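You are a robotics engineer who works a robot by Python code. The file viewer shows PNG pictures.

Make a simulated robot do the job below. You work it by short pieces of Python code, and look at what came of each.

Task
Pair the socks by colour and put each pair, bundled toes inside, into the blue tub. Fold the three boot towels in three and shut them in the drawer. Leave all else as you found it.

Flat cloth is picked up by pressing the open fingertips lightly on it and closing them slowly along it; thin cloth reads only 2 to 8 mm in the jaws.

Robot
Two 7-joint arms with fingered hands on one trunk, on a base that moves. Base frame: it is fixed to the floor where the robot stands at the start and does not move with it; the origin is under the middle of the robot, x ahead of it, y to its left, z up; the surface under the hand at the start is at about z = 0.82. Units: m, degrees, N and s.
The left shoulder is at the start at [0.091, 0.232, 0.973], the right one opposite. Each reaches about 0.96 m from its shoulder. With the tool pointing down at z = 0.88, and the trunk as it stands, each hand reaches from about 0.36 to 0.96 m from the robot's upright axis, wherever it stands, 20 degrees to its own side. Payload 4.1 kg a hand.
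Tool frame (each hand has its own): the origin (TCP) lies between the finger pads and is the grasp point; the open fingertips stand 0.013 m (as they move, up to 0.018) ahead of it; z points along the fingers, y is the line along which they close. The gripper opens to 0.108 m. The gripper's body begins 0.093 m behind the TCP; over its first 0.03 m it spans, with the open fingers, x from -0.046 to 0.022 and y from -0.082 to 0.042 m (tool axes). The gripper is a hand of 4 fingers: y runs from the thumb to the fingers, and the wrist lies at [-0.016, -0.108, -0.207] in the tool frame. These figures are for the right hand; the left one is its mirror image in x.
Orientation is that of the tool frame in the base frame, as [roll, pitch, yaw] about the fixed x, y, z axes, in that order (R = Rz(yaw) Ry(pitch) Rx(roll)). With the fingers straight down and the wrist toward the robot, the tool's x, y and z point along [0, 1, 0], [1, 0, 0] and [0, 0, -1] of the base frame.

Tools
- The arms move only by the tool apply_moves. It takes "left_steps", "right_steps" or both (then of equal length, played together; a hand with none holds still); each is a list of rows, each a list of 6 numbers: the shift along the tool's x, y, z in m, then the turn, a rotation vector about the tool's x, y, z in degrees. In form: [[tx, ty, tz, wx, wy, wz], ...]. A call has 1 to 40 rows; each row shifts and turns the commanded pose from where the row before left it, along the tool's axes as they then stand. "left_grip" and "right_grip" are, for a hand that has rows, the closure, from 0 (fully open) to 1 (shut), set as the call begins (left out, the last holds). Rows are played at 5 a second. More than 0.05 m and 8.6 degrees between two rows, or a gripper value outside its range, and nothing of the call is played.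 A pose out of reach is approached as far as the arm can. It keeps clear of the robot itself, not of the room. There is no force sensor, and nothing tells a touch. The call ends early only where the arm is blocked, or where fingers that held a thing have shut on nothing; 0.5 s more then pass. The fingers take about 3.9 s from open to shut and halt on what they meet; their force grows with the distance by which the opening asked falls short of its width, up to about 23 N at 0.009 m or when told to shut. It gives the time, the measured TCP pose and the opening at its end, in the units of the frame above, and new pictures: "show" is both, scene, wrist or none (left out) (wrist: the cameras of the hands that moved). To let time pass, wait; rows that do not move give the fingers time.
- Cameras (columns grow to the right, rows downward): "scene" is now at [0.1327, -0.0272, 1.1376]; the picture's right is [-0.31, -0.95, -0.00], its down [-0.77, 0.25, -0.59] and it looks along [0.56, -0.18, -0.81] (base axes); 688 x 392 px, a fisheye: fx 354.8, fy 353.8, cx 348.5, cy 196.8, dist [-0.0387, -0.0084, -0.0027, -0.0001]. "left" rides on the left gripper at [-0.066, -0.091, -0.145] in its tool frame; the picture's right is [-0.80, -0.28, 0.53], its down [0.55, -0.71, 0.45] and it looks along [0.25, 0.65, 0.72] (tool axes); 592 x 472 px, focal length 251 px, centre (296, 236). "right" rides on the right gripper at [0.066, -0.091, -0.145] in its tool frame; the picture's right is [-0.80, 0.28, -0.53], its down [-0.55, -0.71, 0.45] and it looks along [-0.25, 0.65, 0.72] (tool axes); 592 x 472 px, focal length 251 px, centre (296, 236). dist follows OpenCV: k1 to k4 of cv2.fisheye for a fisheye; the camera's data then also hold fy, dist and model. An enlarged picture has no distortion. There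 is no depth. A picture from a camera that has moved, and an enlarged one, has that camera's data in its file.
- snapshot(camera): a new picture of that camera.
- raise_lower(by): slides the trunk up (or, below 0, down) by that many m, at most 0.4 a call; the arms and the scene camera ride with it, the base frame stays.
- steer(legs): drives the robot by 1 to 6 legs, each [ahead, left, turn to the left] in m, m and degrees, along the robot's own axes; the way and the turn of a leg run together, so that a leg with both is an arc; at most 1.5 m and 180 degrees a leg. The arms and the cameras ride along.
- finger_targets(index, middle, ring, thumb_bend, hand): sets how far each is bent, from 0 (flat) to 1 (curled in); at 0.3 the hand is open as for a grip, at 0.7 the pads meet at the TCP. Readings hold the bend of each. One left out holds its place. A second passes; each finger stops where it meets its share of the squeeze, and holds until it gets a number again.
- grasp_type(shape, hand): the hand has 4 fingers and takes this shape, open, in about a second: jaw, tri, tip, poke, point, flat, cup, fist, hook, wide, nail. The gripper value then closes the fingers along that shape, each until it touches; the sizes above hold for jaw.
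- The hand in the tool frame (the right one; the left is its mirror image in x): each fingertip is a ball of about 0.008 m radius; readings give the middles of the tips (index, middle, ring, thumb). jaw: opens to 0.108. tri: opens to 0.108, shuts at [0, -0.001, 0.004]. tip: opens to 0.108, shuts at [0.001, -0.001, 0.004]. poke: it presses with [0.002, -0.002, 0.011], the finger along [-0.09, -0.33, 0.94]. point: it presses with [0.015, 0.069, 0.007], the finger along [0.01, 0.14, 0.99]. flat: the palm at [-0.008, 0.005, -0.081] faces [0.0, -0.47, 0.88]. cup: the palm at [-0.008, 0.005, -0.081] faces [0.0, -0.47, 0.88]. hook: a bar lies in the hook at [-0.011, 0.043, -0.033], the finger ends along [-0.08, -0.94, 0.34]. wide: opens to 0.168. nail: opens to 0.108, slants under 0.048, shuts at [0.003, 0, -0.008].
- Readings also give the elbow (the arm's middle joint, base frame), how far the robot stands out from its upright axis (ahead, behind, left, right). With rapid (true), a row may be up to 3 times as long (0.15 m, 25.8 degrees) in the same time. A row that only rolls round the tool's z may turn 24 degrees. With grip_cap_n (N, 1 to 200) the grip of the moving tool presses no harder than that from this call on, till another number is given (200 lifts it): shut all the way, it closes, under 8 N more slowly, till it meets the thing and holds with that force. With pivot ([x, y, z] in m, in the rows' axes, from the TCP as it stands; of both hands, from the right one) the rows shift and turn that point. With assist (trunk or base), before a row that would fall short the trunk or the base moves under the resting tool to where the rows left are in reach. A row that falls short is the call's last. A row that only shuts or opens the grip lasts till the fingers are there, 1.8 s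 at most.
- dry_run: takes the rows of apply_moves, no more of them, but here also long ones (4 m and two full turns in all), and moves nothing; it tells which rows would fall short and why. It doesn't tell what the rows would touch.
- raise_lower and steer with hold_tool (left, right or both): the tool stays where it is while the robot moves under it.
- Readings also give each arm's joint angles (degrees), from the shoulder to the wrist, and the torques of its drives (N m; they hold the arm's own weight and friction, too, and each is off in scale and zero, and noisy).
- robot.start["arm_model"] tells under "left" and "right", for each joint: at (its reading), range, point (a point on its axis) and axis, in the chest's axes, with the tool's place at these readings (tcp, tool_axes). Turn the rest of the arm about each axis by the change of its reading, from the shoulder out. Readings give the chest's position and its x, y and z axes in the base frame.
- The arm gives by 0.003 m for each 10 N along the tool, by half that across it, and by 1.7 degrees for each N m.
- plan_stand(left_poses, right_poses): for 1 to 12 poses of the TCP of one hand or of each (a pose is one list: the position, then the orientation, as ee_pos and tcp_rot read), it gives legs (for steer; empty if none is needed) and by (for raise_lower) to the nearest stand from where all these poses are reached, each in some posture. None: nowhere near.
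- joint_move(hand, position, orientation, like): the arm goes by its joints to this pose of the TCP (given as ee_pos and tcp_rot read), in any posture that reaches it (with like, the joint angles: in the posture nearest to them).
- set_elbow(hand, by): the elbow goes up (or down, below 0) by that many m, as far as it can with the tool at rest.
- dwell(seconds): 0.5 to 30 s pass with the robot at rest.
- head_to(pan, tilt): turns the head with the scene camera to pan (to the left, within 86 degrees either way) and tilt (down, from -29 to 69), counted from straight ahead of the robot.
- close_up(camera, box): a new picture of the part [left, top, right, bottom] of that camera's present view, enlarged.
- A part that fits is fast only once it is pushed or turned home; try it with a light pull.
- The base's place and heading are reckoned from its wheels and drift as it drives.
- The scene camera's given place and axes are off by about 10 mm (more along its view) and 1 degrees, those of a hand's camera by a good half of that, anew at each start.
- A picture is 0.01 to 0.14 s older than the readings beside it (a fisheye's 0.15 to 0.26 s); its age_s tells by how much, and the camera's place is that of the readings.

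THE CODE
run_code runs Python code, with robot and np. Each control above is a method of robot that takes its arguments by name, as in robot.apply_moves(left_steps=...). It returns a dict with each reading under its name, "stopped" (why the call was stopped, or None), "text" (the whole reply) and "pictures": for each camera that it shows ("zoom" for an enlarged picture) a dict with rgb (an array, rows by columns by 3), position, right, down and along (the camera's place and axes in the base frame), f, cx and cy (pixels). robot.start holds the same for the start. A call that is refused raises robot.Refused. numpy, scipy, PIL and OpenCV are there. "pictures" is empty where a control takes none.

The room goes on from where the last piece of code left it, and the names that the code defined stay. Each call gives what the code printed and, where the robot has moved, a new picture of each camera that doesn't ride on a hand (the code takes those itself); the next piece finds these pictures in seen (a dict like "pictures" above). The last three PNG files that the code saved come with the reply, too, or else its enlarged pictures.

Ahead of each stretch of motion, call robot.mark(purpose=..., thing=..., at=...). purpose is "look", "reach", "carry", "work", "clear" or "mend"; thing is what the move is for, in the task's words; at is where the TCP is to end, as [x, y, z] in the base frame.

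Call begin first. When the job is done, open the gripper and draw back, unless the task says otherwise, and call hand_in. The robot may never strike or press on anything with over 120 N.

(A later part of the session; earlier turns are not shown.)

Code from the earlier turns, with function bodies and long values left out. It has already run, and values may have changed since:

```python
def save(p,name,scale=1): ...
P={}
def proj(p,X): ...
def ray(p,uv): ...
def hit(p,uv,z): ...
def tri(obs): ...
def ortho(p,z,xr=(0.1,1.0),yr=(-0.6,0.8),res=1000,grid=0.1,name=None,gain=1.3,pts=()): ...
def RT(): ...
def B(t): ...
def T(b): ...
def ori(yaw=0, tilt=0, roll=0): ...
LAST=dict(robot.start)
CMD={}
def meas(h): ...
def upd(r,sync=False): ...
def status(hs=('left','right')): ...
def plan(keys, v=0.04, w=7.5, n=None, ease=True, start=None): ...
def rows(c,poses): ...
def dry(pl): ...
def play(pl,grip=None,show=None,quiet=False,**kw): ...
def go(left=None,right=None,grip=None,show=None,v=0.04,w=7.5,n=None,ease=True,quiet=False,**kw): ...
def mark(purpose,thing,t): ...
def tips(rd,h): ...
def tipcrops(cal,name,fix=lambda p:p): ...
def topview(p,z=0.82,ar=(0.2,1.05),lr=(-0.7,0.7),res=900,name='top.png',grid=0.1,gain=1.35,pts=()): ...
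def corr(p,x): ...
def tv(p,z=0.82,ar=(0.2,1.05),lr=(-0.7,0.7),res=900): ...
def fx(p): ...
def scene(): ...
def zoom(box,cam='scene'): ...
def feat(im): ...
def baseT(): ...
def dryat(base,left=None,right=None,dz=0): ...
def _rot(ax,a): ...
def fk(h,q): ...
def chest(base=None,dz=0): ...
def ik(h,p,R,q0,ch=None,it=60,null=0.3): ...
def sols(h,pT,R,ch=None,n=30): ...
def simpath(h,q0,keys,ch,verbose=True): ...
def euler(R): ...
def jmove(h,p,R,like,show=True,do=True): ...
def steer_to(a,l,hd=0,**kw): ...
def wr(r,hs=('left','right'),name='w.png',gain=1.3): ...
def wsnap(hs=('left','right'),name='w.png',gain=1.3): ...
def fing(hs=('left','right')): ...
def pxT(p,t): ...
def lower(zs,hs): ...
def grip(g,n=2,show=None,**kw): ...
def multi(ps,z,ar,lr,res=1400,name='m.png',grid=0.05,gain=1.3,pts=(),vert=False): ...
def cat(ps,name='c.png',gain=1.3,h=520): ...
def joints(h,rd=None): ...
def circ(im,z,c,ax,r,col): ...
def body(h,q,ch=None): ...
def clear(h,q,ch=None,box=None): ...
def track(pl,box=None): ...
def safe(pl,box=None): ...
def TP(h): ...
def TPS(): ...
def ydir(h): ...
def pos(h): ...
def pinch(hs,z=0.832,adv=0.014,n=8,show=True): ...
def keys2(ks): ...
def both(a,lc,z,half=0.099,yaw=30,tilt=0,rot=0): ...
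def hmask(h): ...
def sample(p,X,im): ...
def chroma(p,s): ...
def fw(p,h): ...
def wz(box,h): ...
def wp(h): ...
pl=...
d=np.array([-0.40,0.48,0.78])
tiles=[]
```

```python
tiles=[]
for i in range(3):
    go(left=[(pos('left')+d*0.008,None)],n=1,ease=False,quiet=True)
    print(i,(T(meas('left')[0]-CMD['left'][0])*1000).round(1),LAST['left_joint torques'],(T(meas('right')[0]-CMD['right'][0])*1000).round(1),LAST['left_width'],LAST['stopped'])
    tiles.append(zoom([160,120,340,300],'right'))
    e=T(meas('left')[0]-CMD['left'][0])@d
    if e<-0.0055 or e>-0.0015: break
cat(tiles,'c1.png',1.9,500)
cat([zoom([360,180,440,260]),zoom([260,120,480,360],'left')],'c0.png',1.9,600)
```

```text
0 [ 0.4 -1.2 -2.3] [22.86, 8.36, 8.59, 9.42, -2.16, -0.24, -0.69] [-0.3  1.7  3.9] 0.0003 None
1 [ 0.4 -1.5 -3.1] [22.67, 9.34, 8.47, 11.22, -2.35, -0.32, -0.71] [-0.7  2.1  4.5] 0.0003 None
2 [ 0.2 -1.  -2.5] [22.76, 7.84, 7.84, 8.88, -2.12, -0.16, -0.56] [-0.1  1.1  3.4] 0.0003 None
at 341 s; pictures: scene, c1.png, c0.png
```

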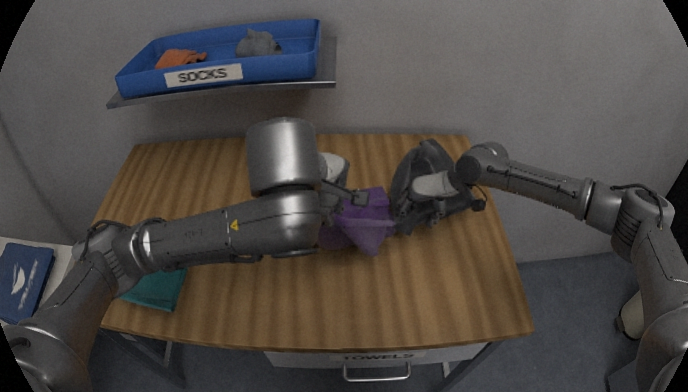

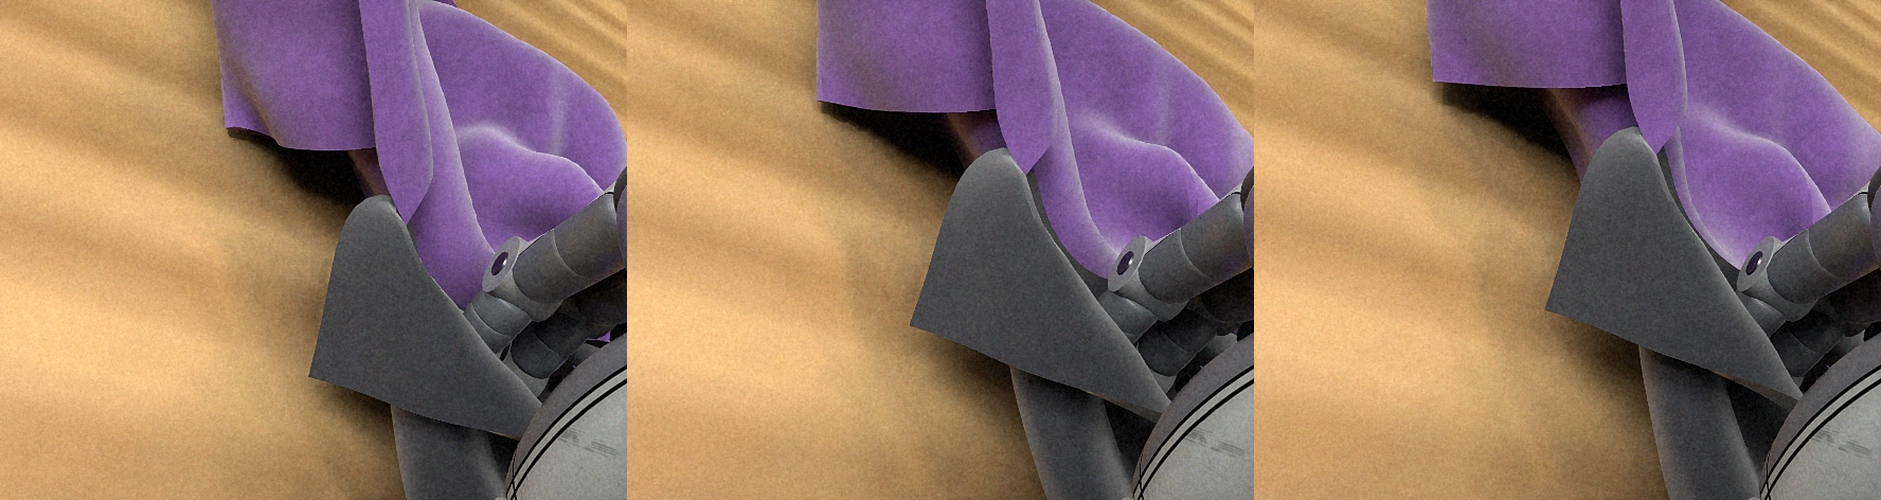

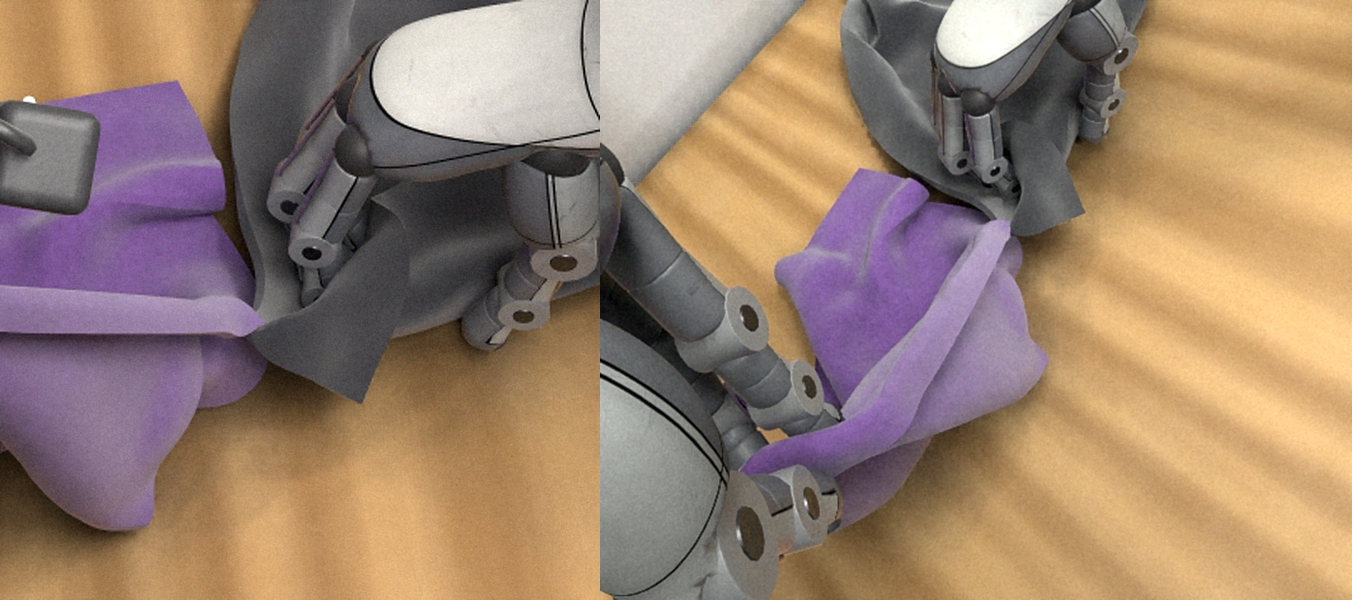

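```python
go(left=[(pos('left')-d*0.03,None)],right=[(pos('right')+[0,0,0.001],None)],n=3,quiet=True)
go(right=[(pos('right'),None)],grip={'right':1},n=7,ease=False);fing(('right',))
cat([zoom([360,180,440,260]),zoom([300,120,480,300],'left'),zoom([180,170,380,370],'right')],'c0.png',1.9,520)
```

```text
t 346.2 stopped None
  right T [ 0.5689 -0.3901  0.8349] err mm [ 0.9 -0.1  2.4] deg 0.4 w 0.0 elbowT [ 0.27 -0.67  1.16] q [55.9, 47.8, -70.4, 85.5, 93.0, -41.9, -34.1]
  right w 0.0 bend [0.7, 0.7, 0.71, 0.69] tipz [0.8306 0.8306 0.8341 0.8314] tool [[0.0096, 0.0015, 0.0043], [-0.0094, 0.0074, 0.0043], [-0.0268, 0.0009, 0.0008], [-0.0004, -0.0111, 0.0034]]
at 346 s; pictures: scene, c0.png
```

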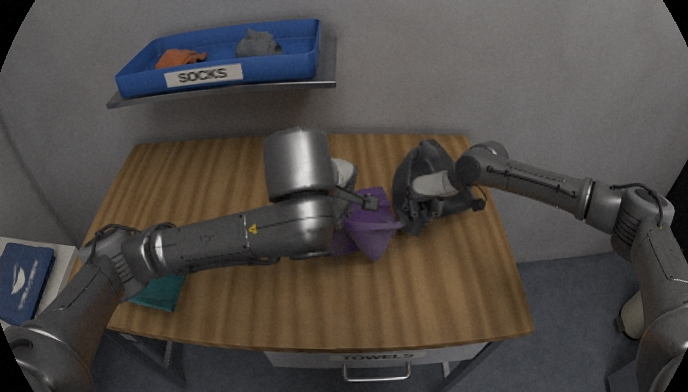

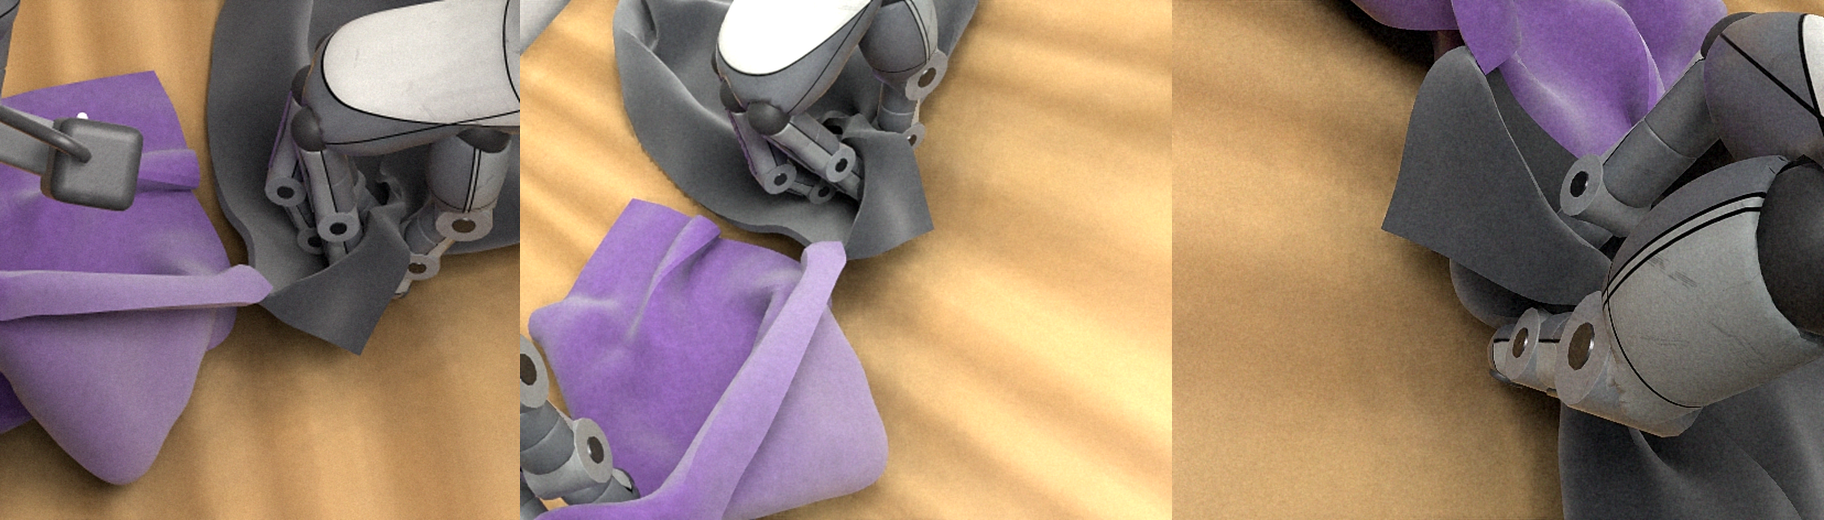

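```python
tiles=[];emin=0
for i in range(6):
    go(left=[(pos('left')+d*0.008,None)],n=1,ease=False,quiet=True)
    e=T(meas('left')[0]-CMD['left'][0])@d
    print(i,round(e*1000,1),LAST['left_joint torques'],(T(meas('right')[0]-CMD['right'][0])*1000).round(1),LAST['left_width'],LAST['stopped'])
    tiles.append(zoom([160,120,340,300],'right'))
    if e<-0.0065 or (emin<-0.003 and e>-0.002) or LAST['stopped']: break
    emin=min(emin,e)
cat(tiles[-3:],'c1.png',1.9,500)
cat([zoom([340,170,440,270]),zoom([260,120,480,360],'left')],'c0.png',1.9,600)
```

```text
0 -1.1 [21.57, 8.61, 8.02, 8.0, -2.13, 0.24, -0.53] [ 0.9 -0.1  2.5] 0.0 None
1 -1.5 [21.98, 8.12, 7.87, 8.42, -2.1, 0.08, -0.59] [0.6 0.3 2.5] 0.0003 None
2 -2.5 [22.98, 8.37, 8.13, 8.55, -2.17, -0.12, -0.66] [0.3 0.9 2.8] 0.0 None
3 -3.2 [22.99, 9.17, 9.01, 9.25, -2.3, -0.23, -0.66] [-0.1  1.8  3.2] 0.0003 None
4 -3.4 [23.4, 9.06, 7.94, 10.0, -2.33, -0.55, -0.72] [-0.6  2.7  3.9] 0.0003 None
5 -4.1 [23.3, 9.56, 8.71, 9.19, -2.51, -0.73, -0.74] [-0.6  3.2  4.4] 0.0007 None
at 352 s; pictures: scene, c1.png, c0.png
```

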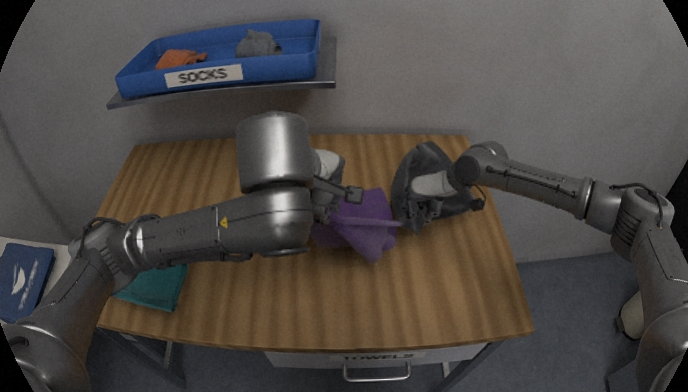

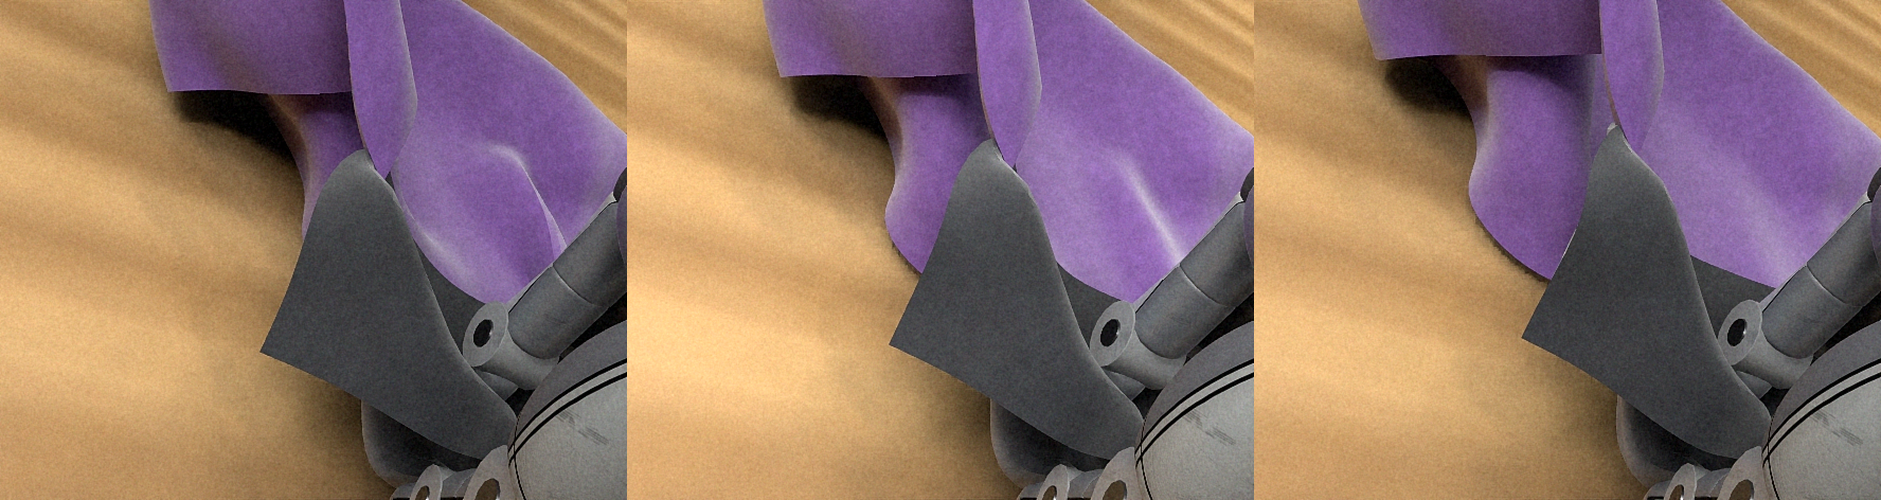

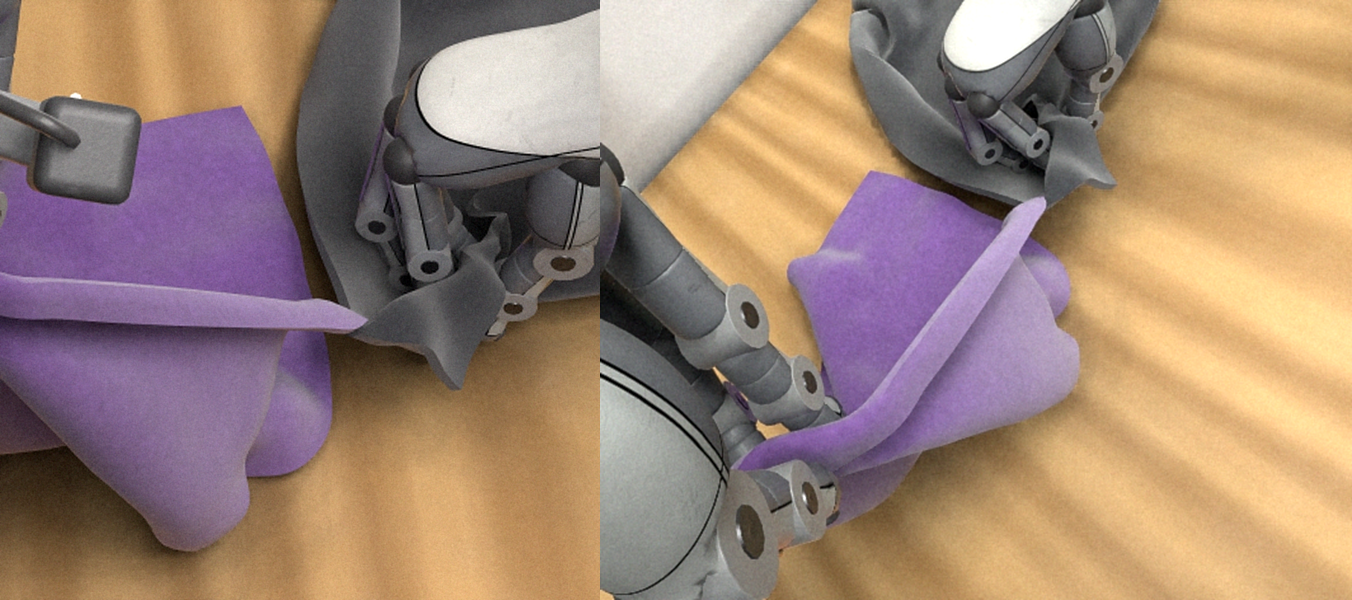

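```python
tiles=[];emin=-0.0041
for i in range(4):
    go(left=[(pos('left')+d*0.01,None)],n=1,ease=False,quiet=True)
    e=T(meas('left')[0]-CMD['left'][0])@d
    print(i,round(e*1000,1),LAST['left_joint torques'],(T(meas('right')[0]-CMD['right'][0])*1000).round(1),LAST['left_width'],LAST['stopped'])
    tiles.append(zoom([160,100,340,280],'right'))
    if e<-0.008 or (emin<-0.003 and e>-0.002) or LAST['stopped']: break
    emin=min(emin,e)
cat(tiles[-3:],'c1.png',1.9,500)
cat([zoom([300,150,440,290]),zoom([240,120,520,400],'left')],'c0.png',1.9,600)
```

```text
0 -5.4 [22.51, 11.47, 9.88, 10.74, -2.55, -0.97, -0.96] [-1.1  4.1  4.8] 0.0007 None
1 -5.7 [23.77, 12.21, 10.57, 11.07, -2.91, -1.36, -0.82] [-1.5  5.6  5.8] 0.0007 None
2 -6.9 [24.4, 12.11, 10.87, 10.99, -3.14, -1.76, -1.07] [-1.8  6.8  6.9] 0.0003 None
3 -8.7 [25.21, 14.05, 11.34, 12.26, -3.33, -1.97, -0.99] [-2.1  7.9  7.8] 0.0007 None
at 357 s; pictures: scene, c1.png, c0.png
```

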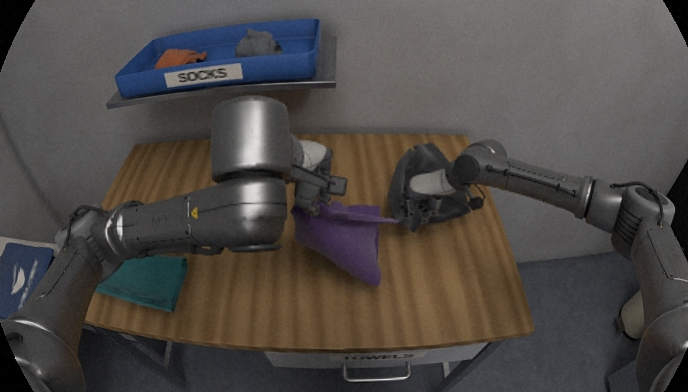

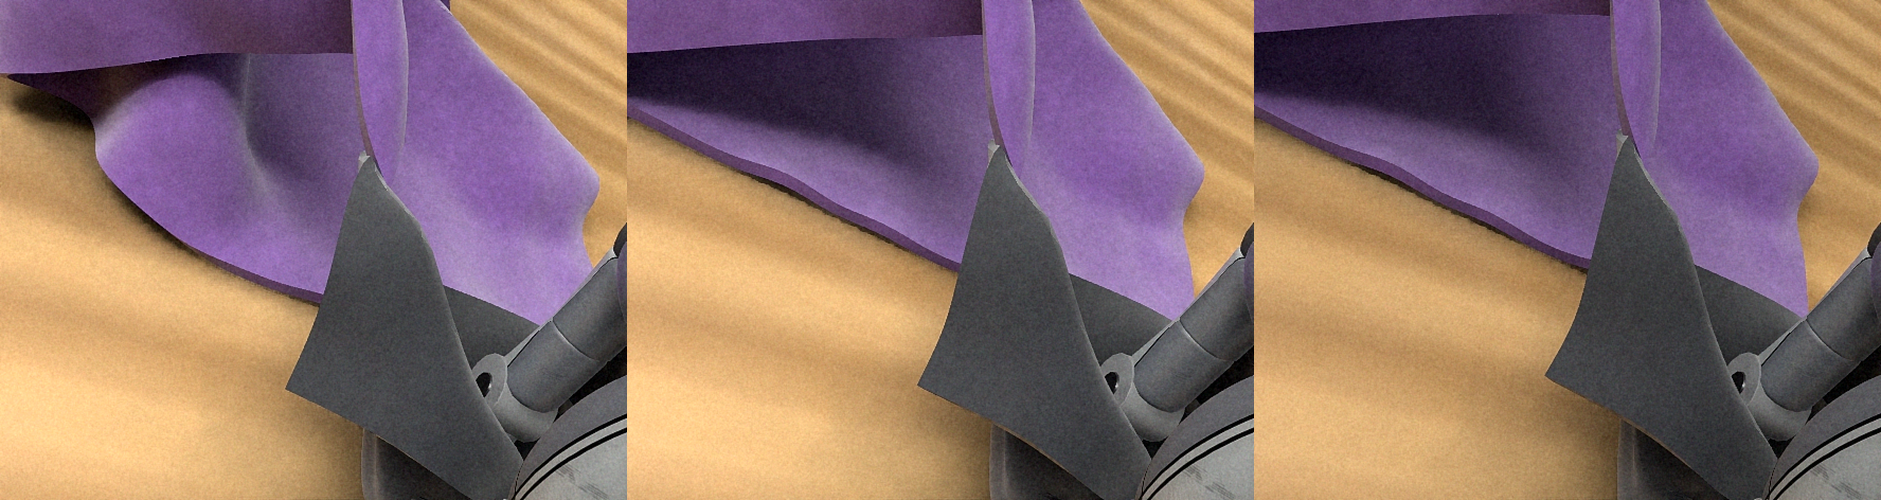

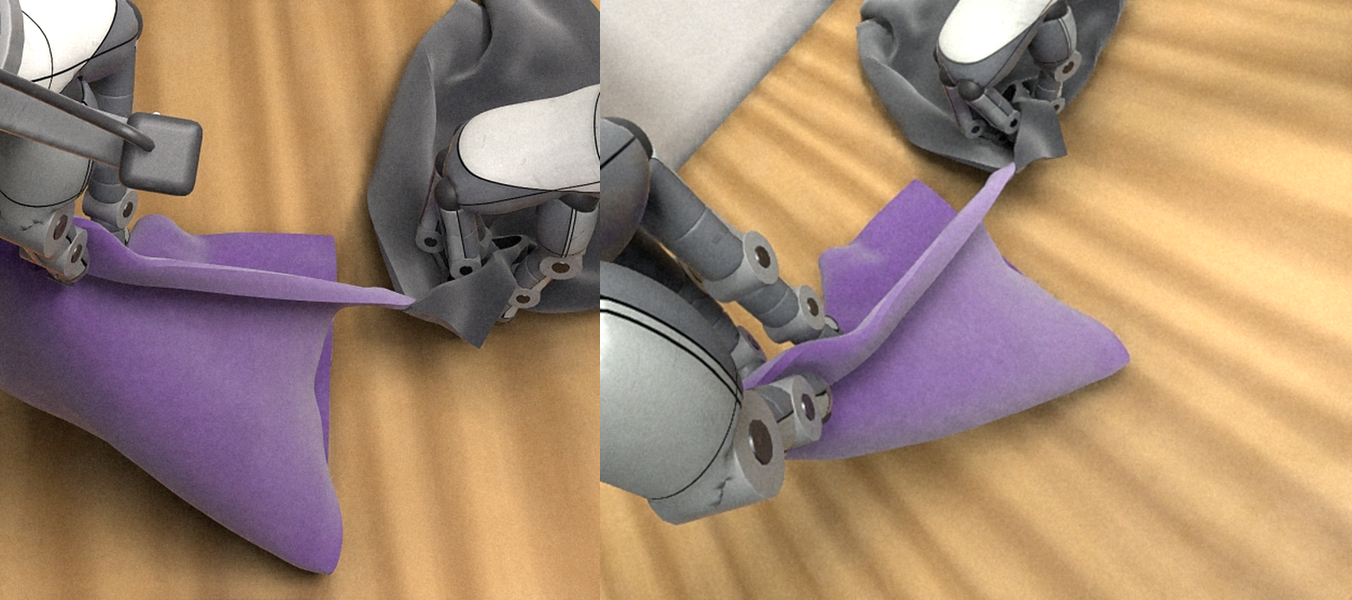

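```python
import inspect
s=scene(); l=wp('left'); r_=wp('right')
cat([s],'a.png'); cat([l,r_],'b.png')
print(pos('left'),pos('right'))
```

```text
[ 0.4056 -0.1667  1.0711] [ 0.568  -0.39    0.8325]
at 357 s; pictures: a.png, b.png
```

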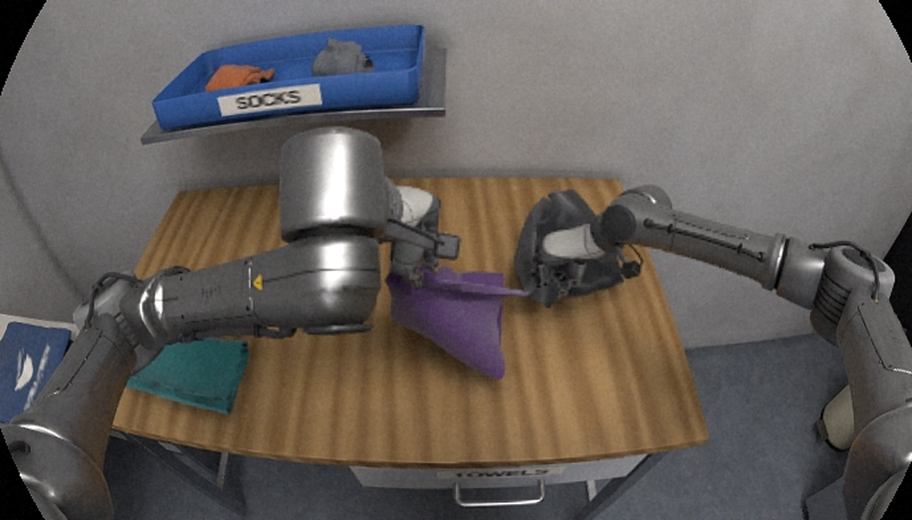

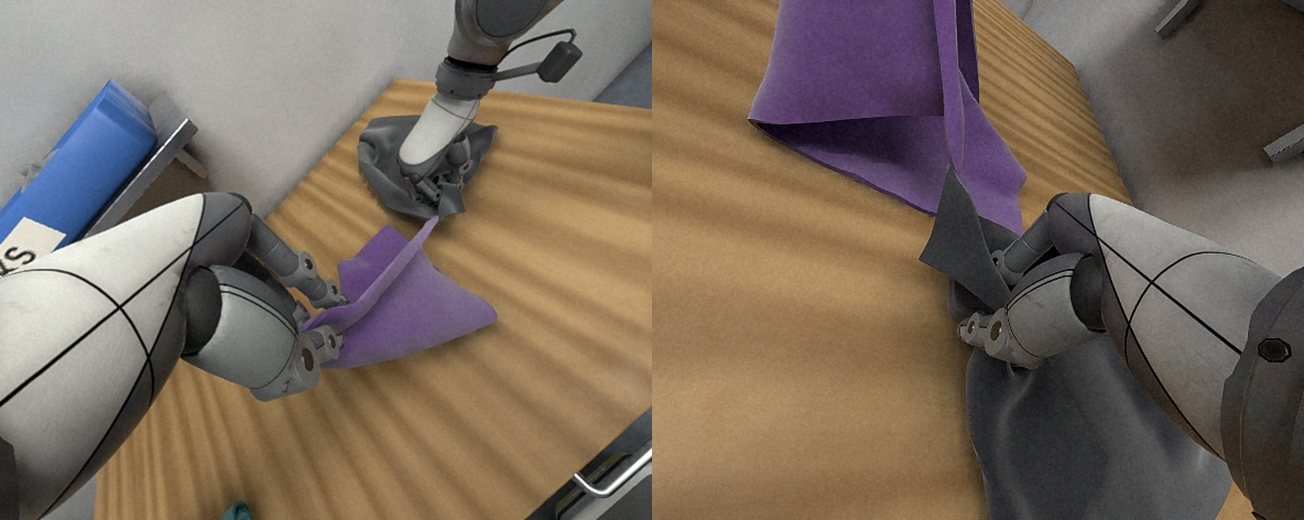

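```python
z1=wz([220,105,320,195],'right'); z2=wz([360,165,440,235],'left'); z3=zoom([365,195,425,245])
cat([z1,z2,z3],'a.png',gain=1.7,h=520)
status()
```

```text
t 356.9 stopped None
  left T [ 0.4072 -0.1706  1.0631] err mm [ 1.6 -3.9 -8. ] deg 0.6 w 0.0007 elbowT [0.28 0.17 1.11] q [52.4, 36.3, -53.2, 138.8, 36.1, -106.0, 72.0]
  right T [ 0.5659 -0.3821  0.8403] err mm [-2.1  7.9  7.8] deg 1.1 w 0.0 elbowT [ 0.28 -0.67  1.16] q [56.3, 47.9, -70.4, 86.6, 92.8, -41.9, -32.5]
at 357 s; pictures: a.png
```

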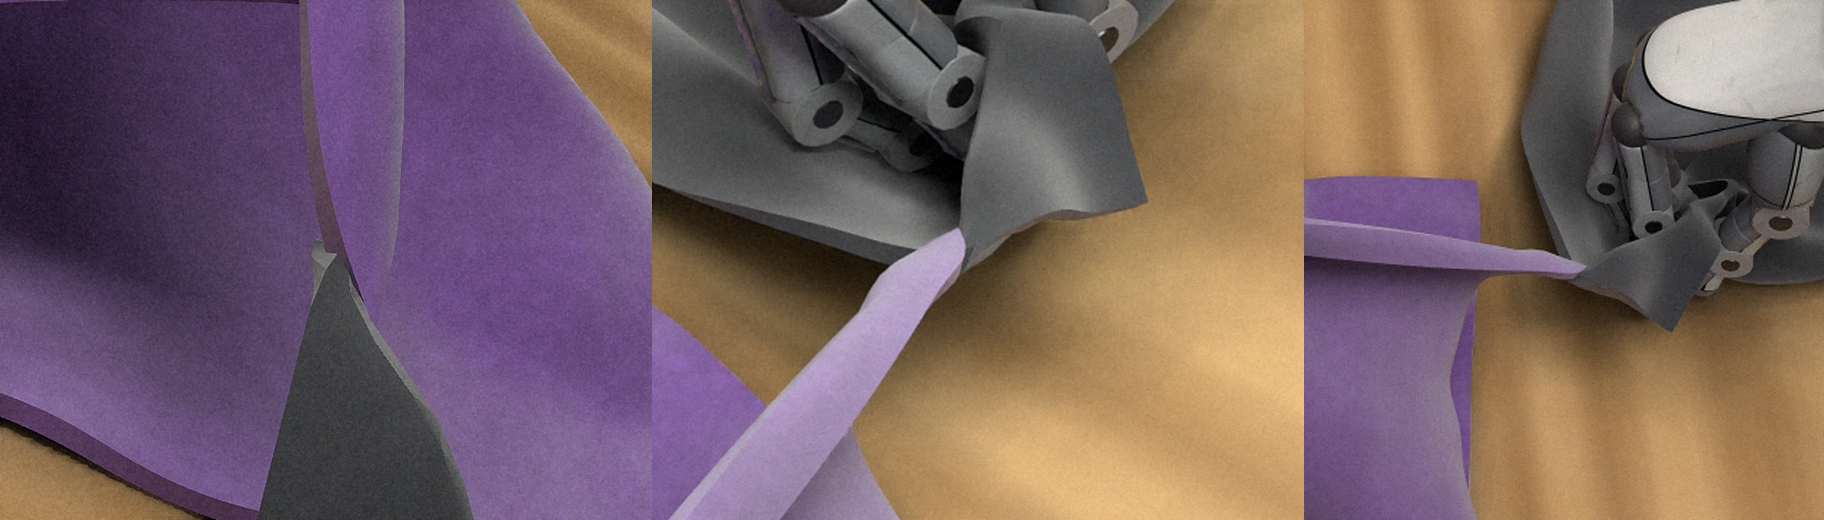

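```python
d=np.array([-0.40,0.48,0.78])
dd=np.array([-0.15,0.62,0.77])
mark('mend','purple towel: ease its corner out of the grey towel',pos('left')+dd*0.06)
def errs():
    return T(meas('left')[0]-CMD['left'][0])*1000, T(meas('right')[0]-CMD['right'][0])*1000
for i in range(3):
    r=go(left=[(pos('left')+dd*0.02,None)],n=2,ease=False,quiet=True)
    eL,eR=errs();print(i,r['stopped'],eL.round(1),eR.round(1),LAST['left_width'],LAST['right_width'])
    if r['stopped'] or np.linalg.norm(eR)<5: break
status()
z1=wz([200,85,340,215],'right'); z2=wz([330,140,470,260],'left')
cat([z1,z2],'a.png',gain=1.7,h=520)
```

```text
0 None [ 1.1 -4.1 -6.6] [-1.7  7.   6.8] 0.0003 0.0
1 None [ 0.5 -4.2 -7. ] [-1.4  6.9  6.9] 0.0 0.0
2 None [-0.3 -1.7 -1.2] [0.3 0.4 3.4] 0.001 0.0
t 361.6 stopped None
  left T [ 0.3963 -0.1313  1.1161] err mm [-0.3 -1.7 -1.2] deg 0.1 w 0.001 elbowT [0.28 0.21 1.15] q [55.0, 42.7, -44.7, 144.2, 47.7, -107.9, 72.4]
  right T [ 0.5683 -0.3896  0.8359] err mm [0.3 0.4 3.4] deg 0.4 w 0.0 elbowT [ 0.27 -0.67  1.16] q [55.9, 47.8, -70.3, 85.4, 93.2, -42.0, -34.3]
at 362 s; pictures: scene, a.png
```

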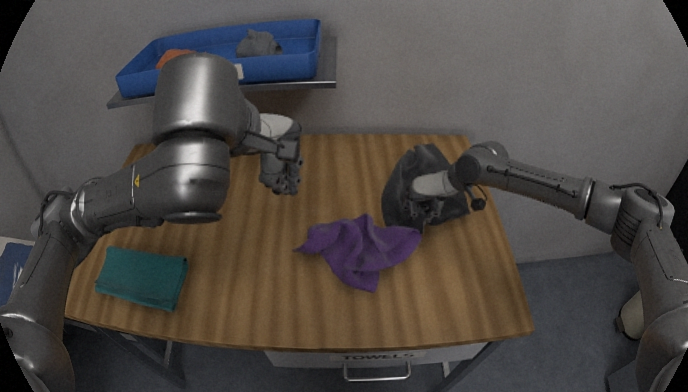

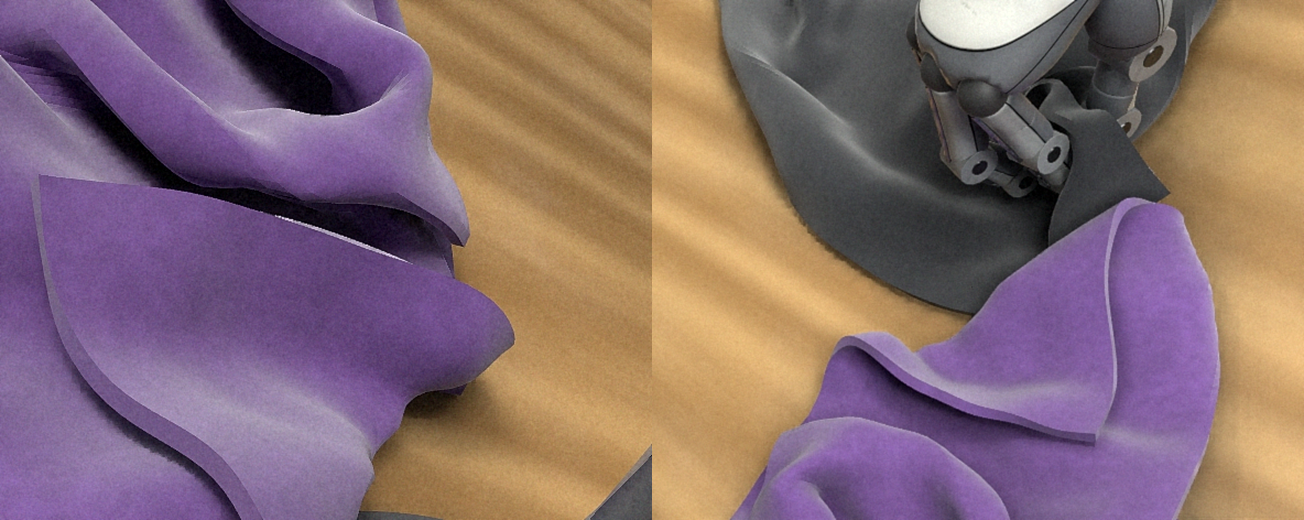

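```python
s=scene(); l=wp('left'); r_=wp('right')
cat([l,r_],'b.png',gain=1.5,h=640)
z1=wz([220,190,360,310],'right'); z3=zoom([285,180,465,310])
cat([z1,z3],'a.png',gain=1.7,h=640)
P['l20']=l;P['r20']=r_;P['s20']=s
```

```text
at 362 s; pictures: b.png, a.png
```

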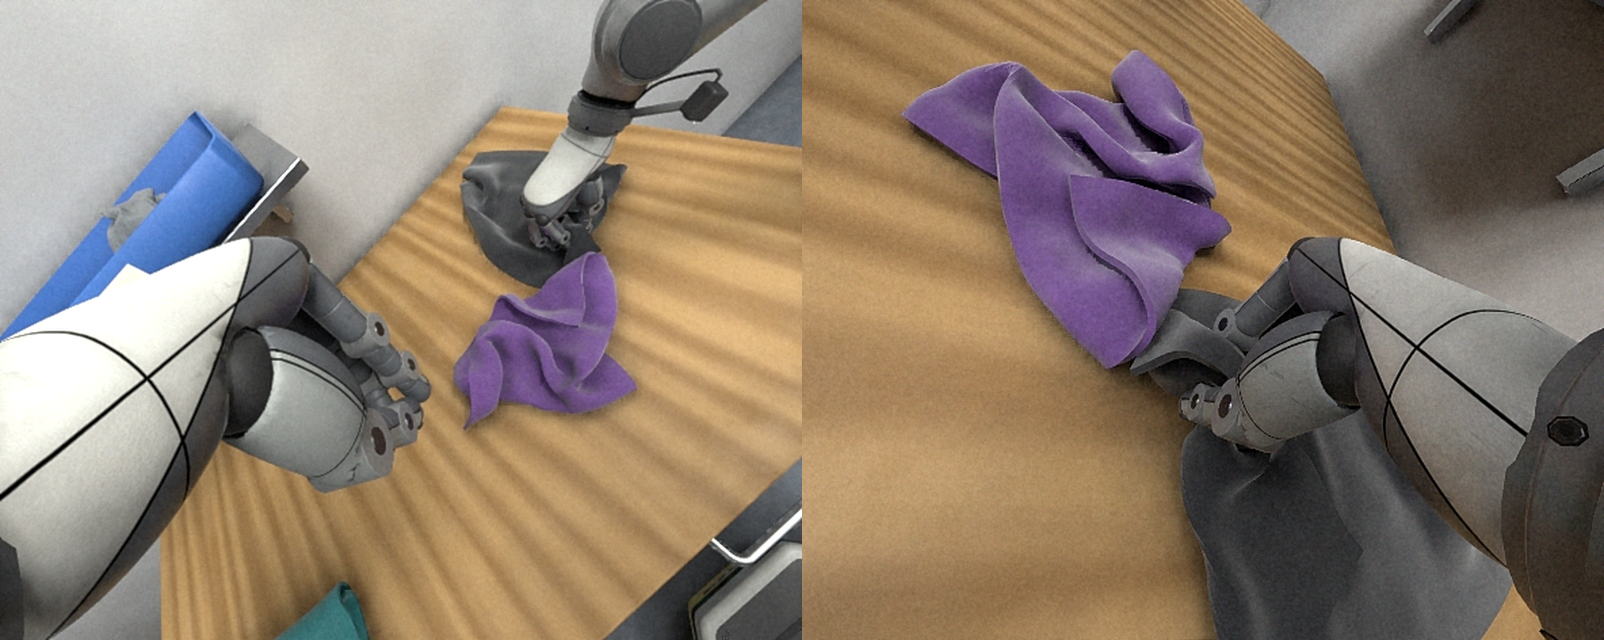

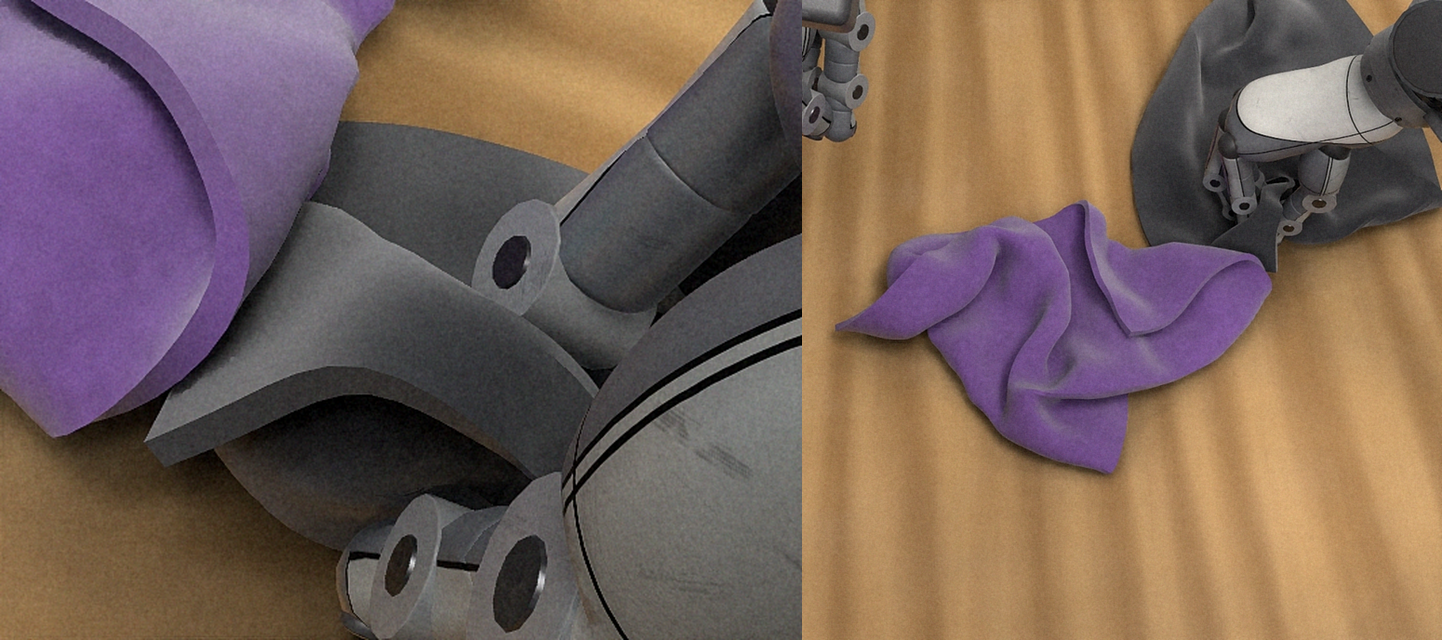

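```python
z1=wz([250,200,305,250],'right'); z3=zoom([380,212,430,252]); z2=wz([395,175,460,235],'left')
cat([z1,z3,z2],'a.png',gain=1.9,h=560)
multi([s,l],0.835,(0.3,0.75),(-0.55,0.05),res=1400,name='m.png')
```

```text
at 362 s; pictures: a.png, m.png
```

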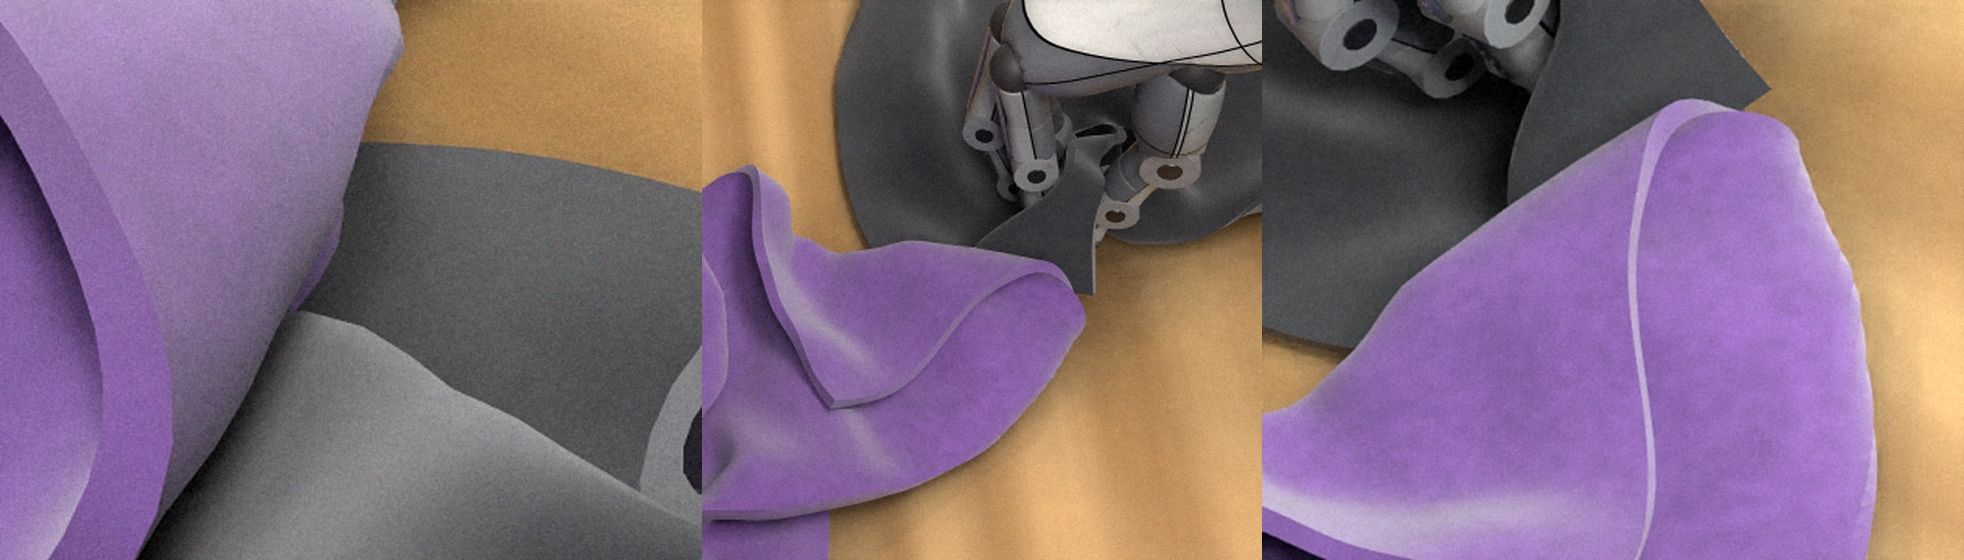

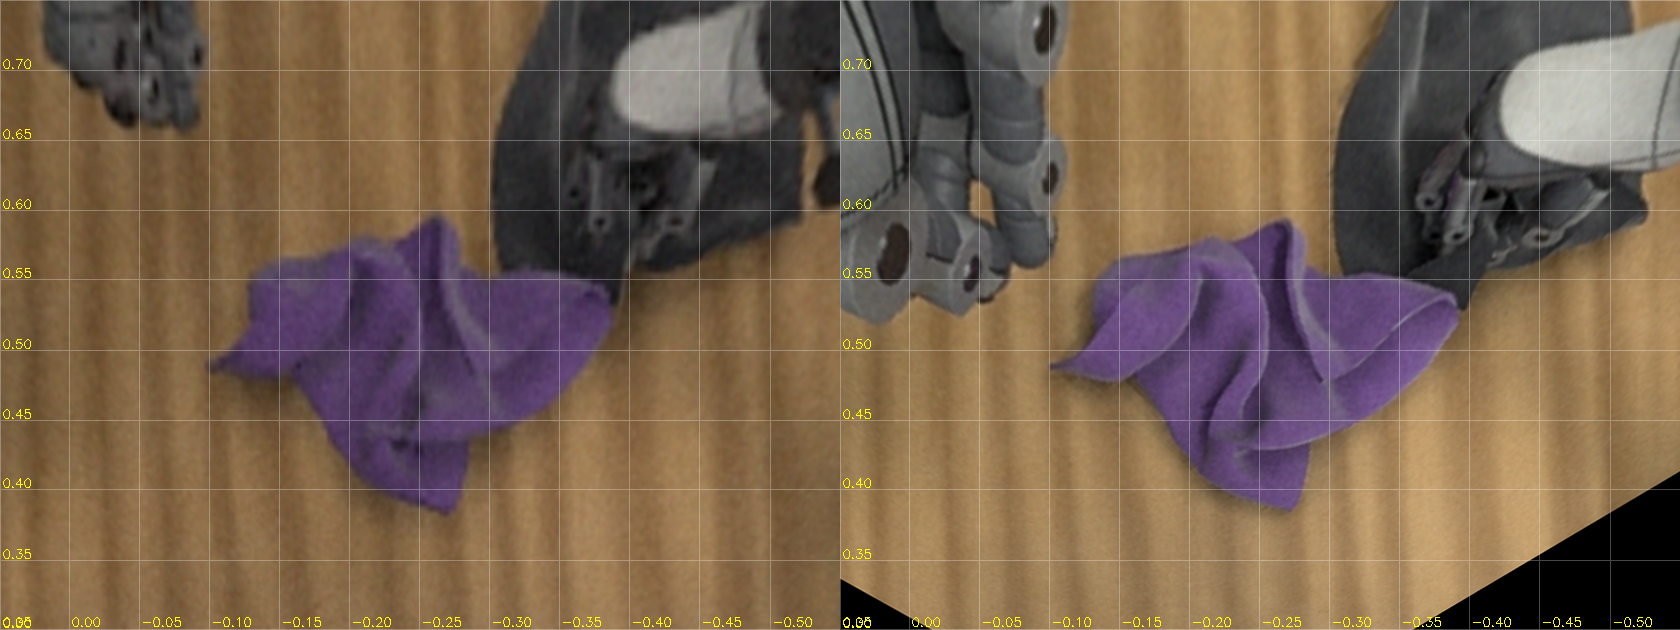

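```python
mark('mend','purple towel: bare the corner caught in the grey towel',(0.47,-0.24,0.93))
pl=plan({'left':[((0.47,-0.24,0.93),ori(-10,4))],'right':[((0.575,-0.45,0.87),None)]})
if safe(pl):
    play(pl,grip={'left':0.4})
s=scene(); l=wp('left'); r_=wp('right')
z1=wz([200,150,340,290],'right'); z3=zoom([330,185,460,285])
cat([l,r_],'b.png',gain=1.5,h=640)
cat([z1,z3],'a.png',gain=1.7,h=640)
```

```text
track left {'shelf': 0.164, 'wall': 0.391} err 0.0 end q [ 49.  27. -69. 114.  15. -88.  77.]
track right {'shelf': 0.229, 'wall': 0.294} err 0.0 end q [ 56.  53. -66.  84. 100. -48. -42.]
dry: ['every row is in reach'] rows 7
t 364.3 stopped None
  left T [ 0.4698 -0.2412  0.9294] err mm [-0.2 -1.2 -0.6] deg 0.2 w 0.0632 elbowT [0.27 0.12 1.06] q [48.4, 26.3, -68.9, 115.0, 14.4, -89.4, 76.1]
  right T [ 0.5748 -0.4516  0.8707] err mm [-0.2 -1.6  0.7] deg 0.2 w 0.0 elbowT [ 0.26 -0.71  1.18] q [55.8, 54.0, -66.0, 85.7, 99.8, -47.0, -41.2]
at 364 s; pictures: scene, b.png, a.png
```

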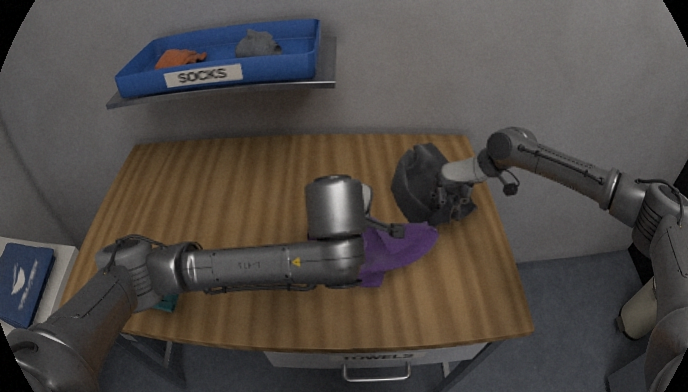

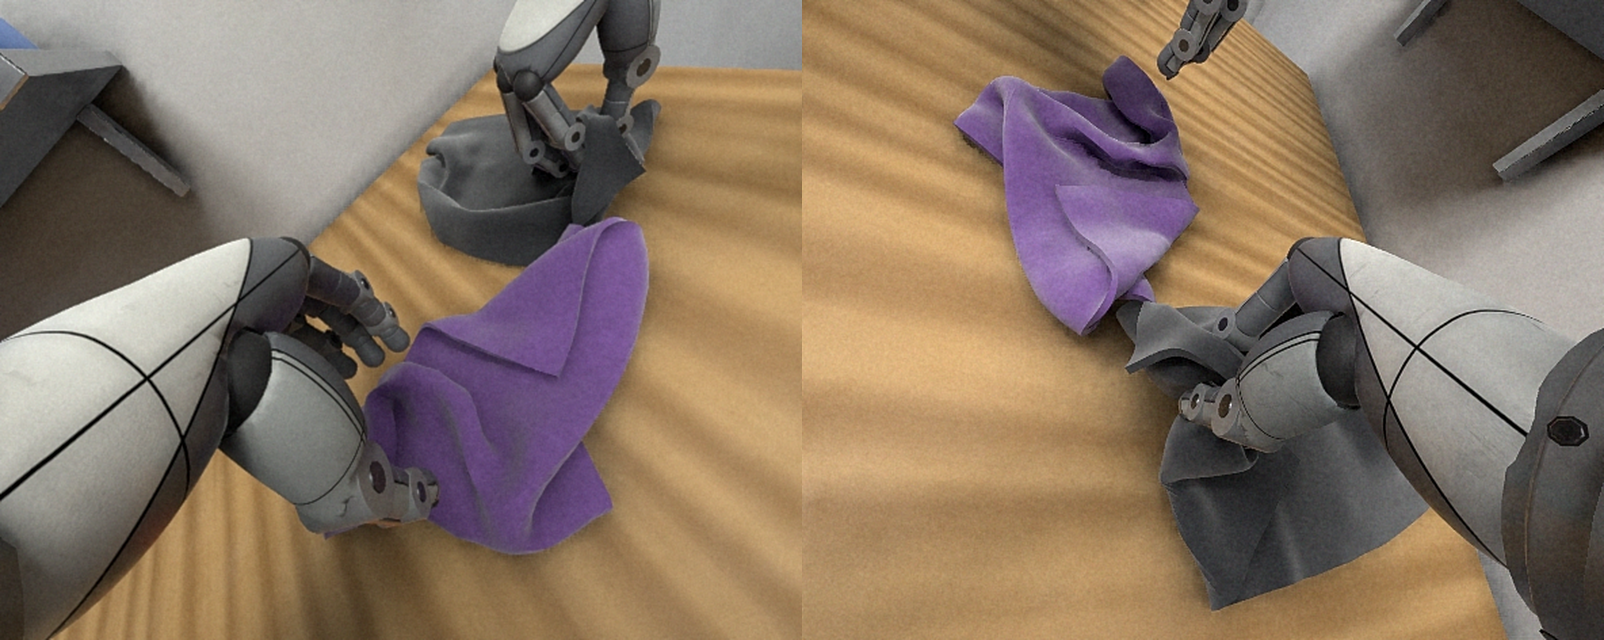

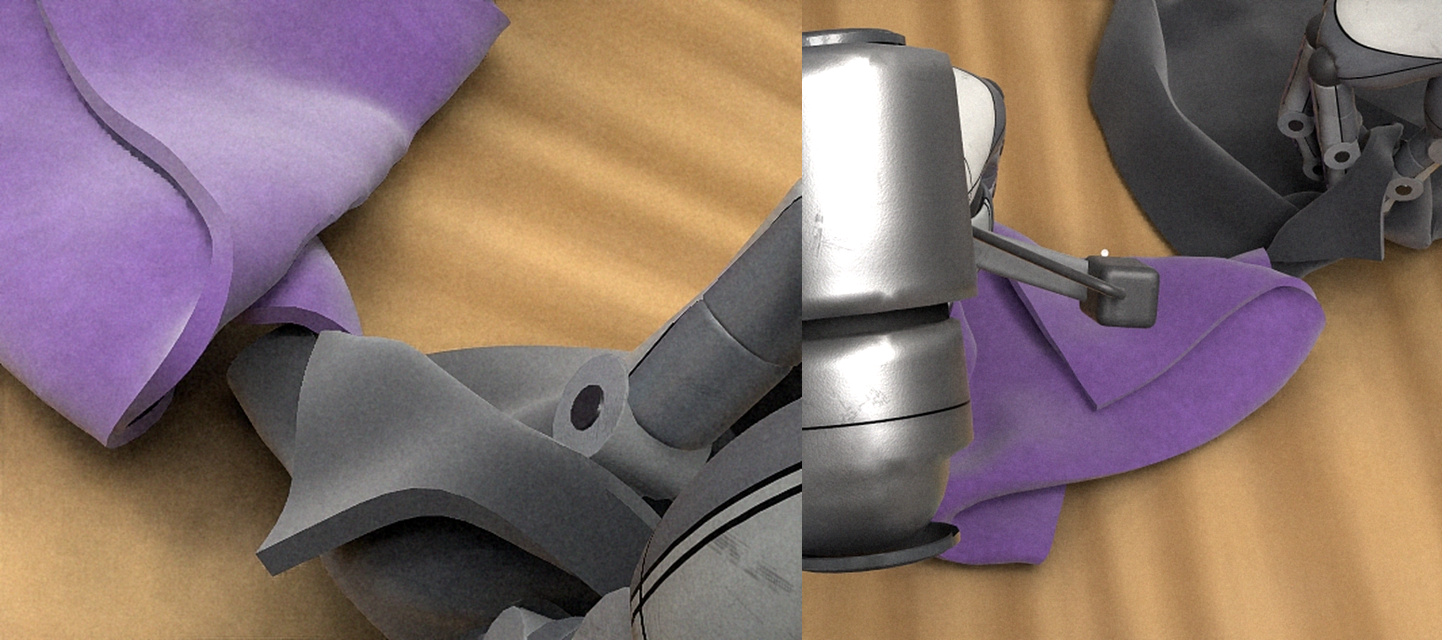

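```python
z1=wz([230,200,275,250],'right'); z3=zoom([392,212,432,242]); z2=wz([400,140,460,195],'left')
cat([z1,z3,z2],'a.png',gain=2.0,h=560)
multi([s,l],0.84,(0.3,0.75),(-0.6,0.0),res=1400,name='m.png')
```

```text
at 364 s; pictures: a.png, m.png
```

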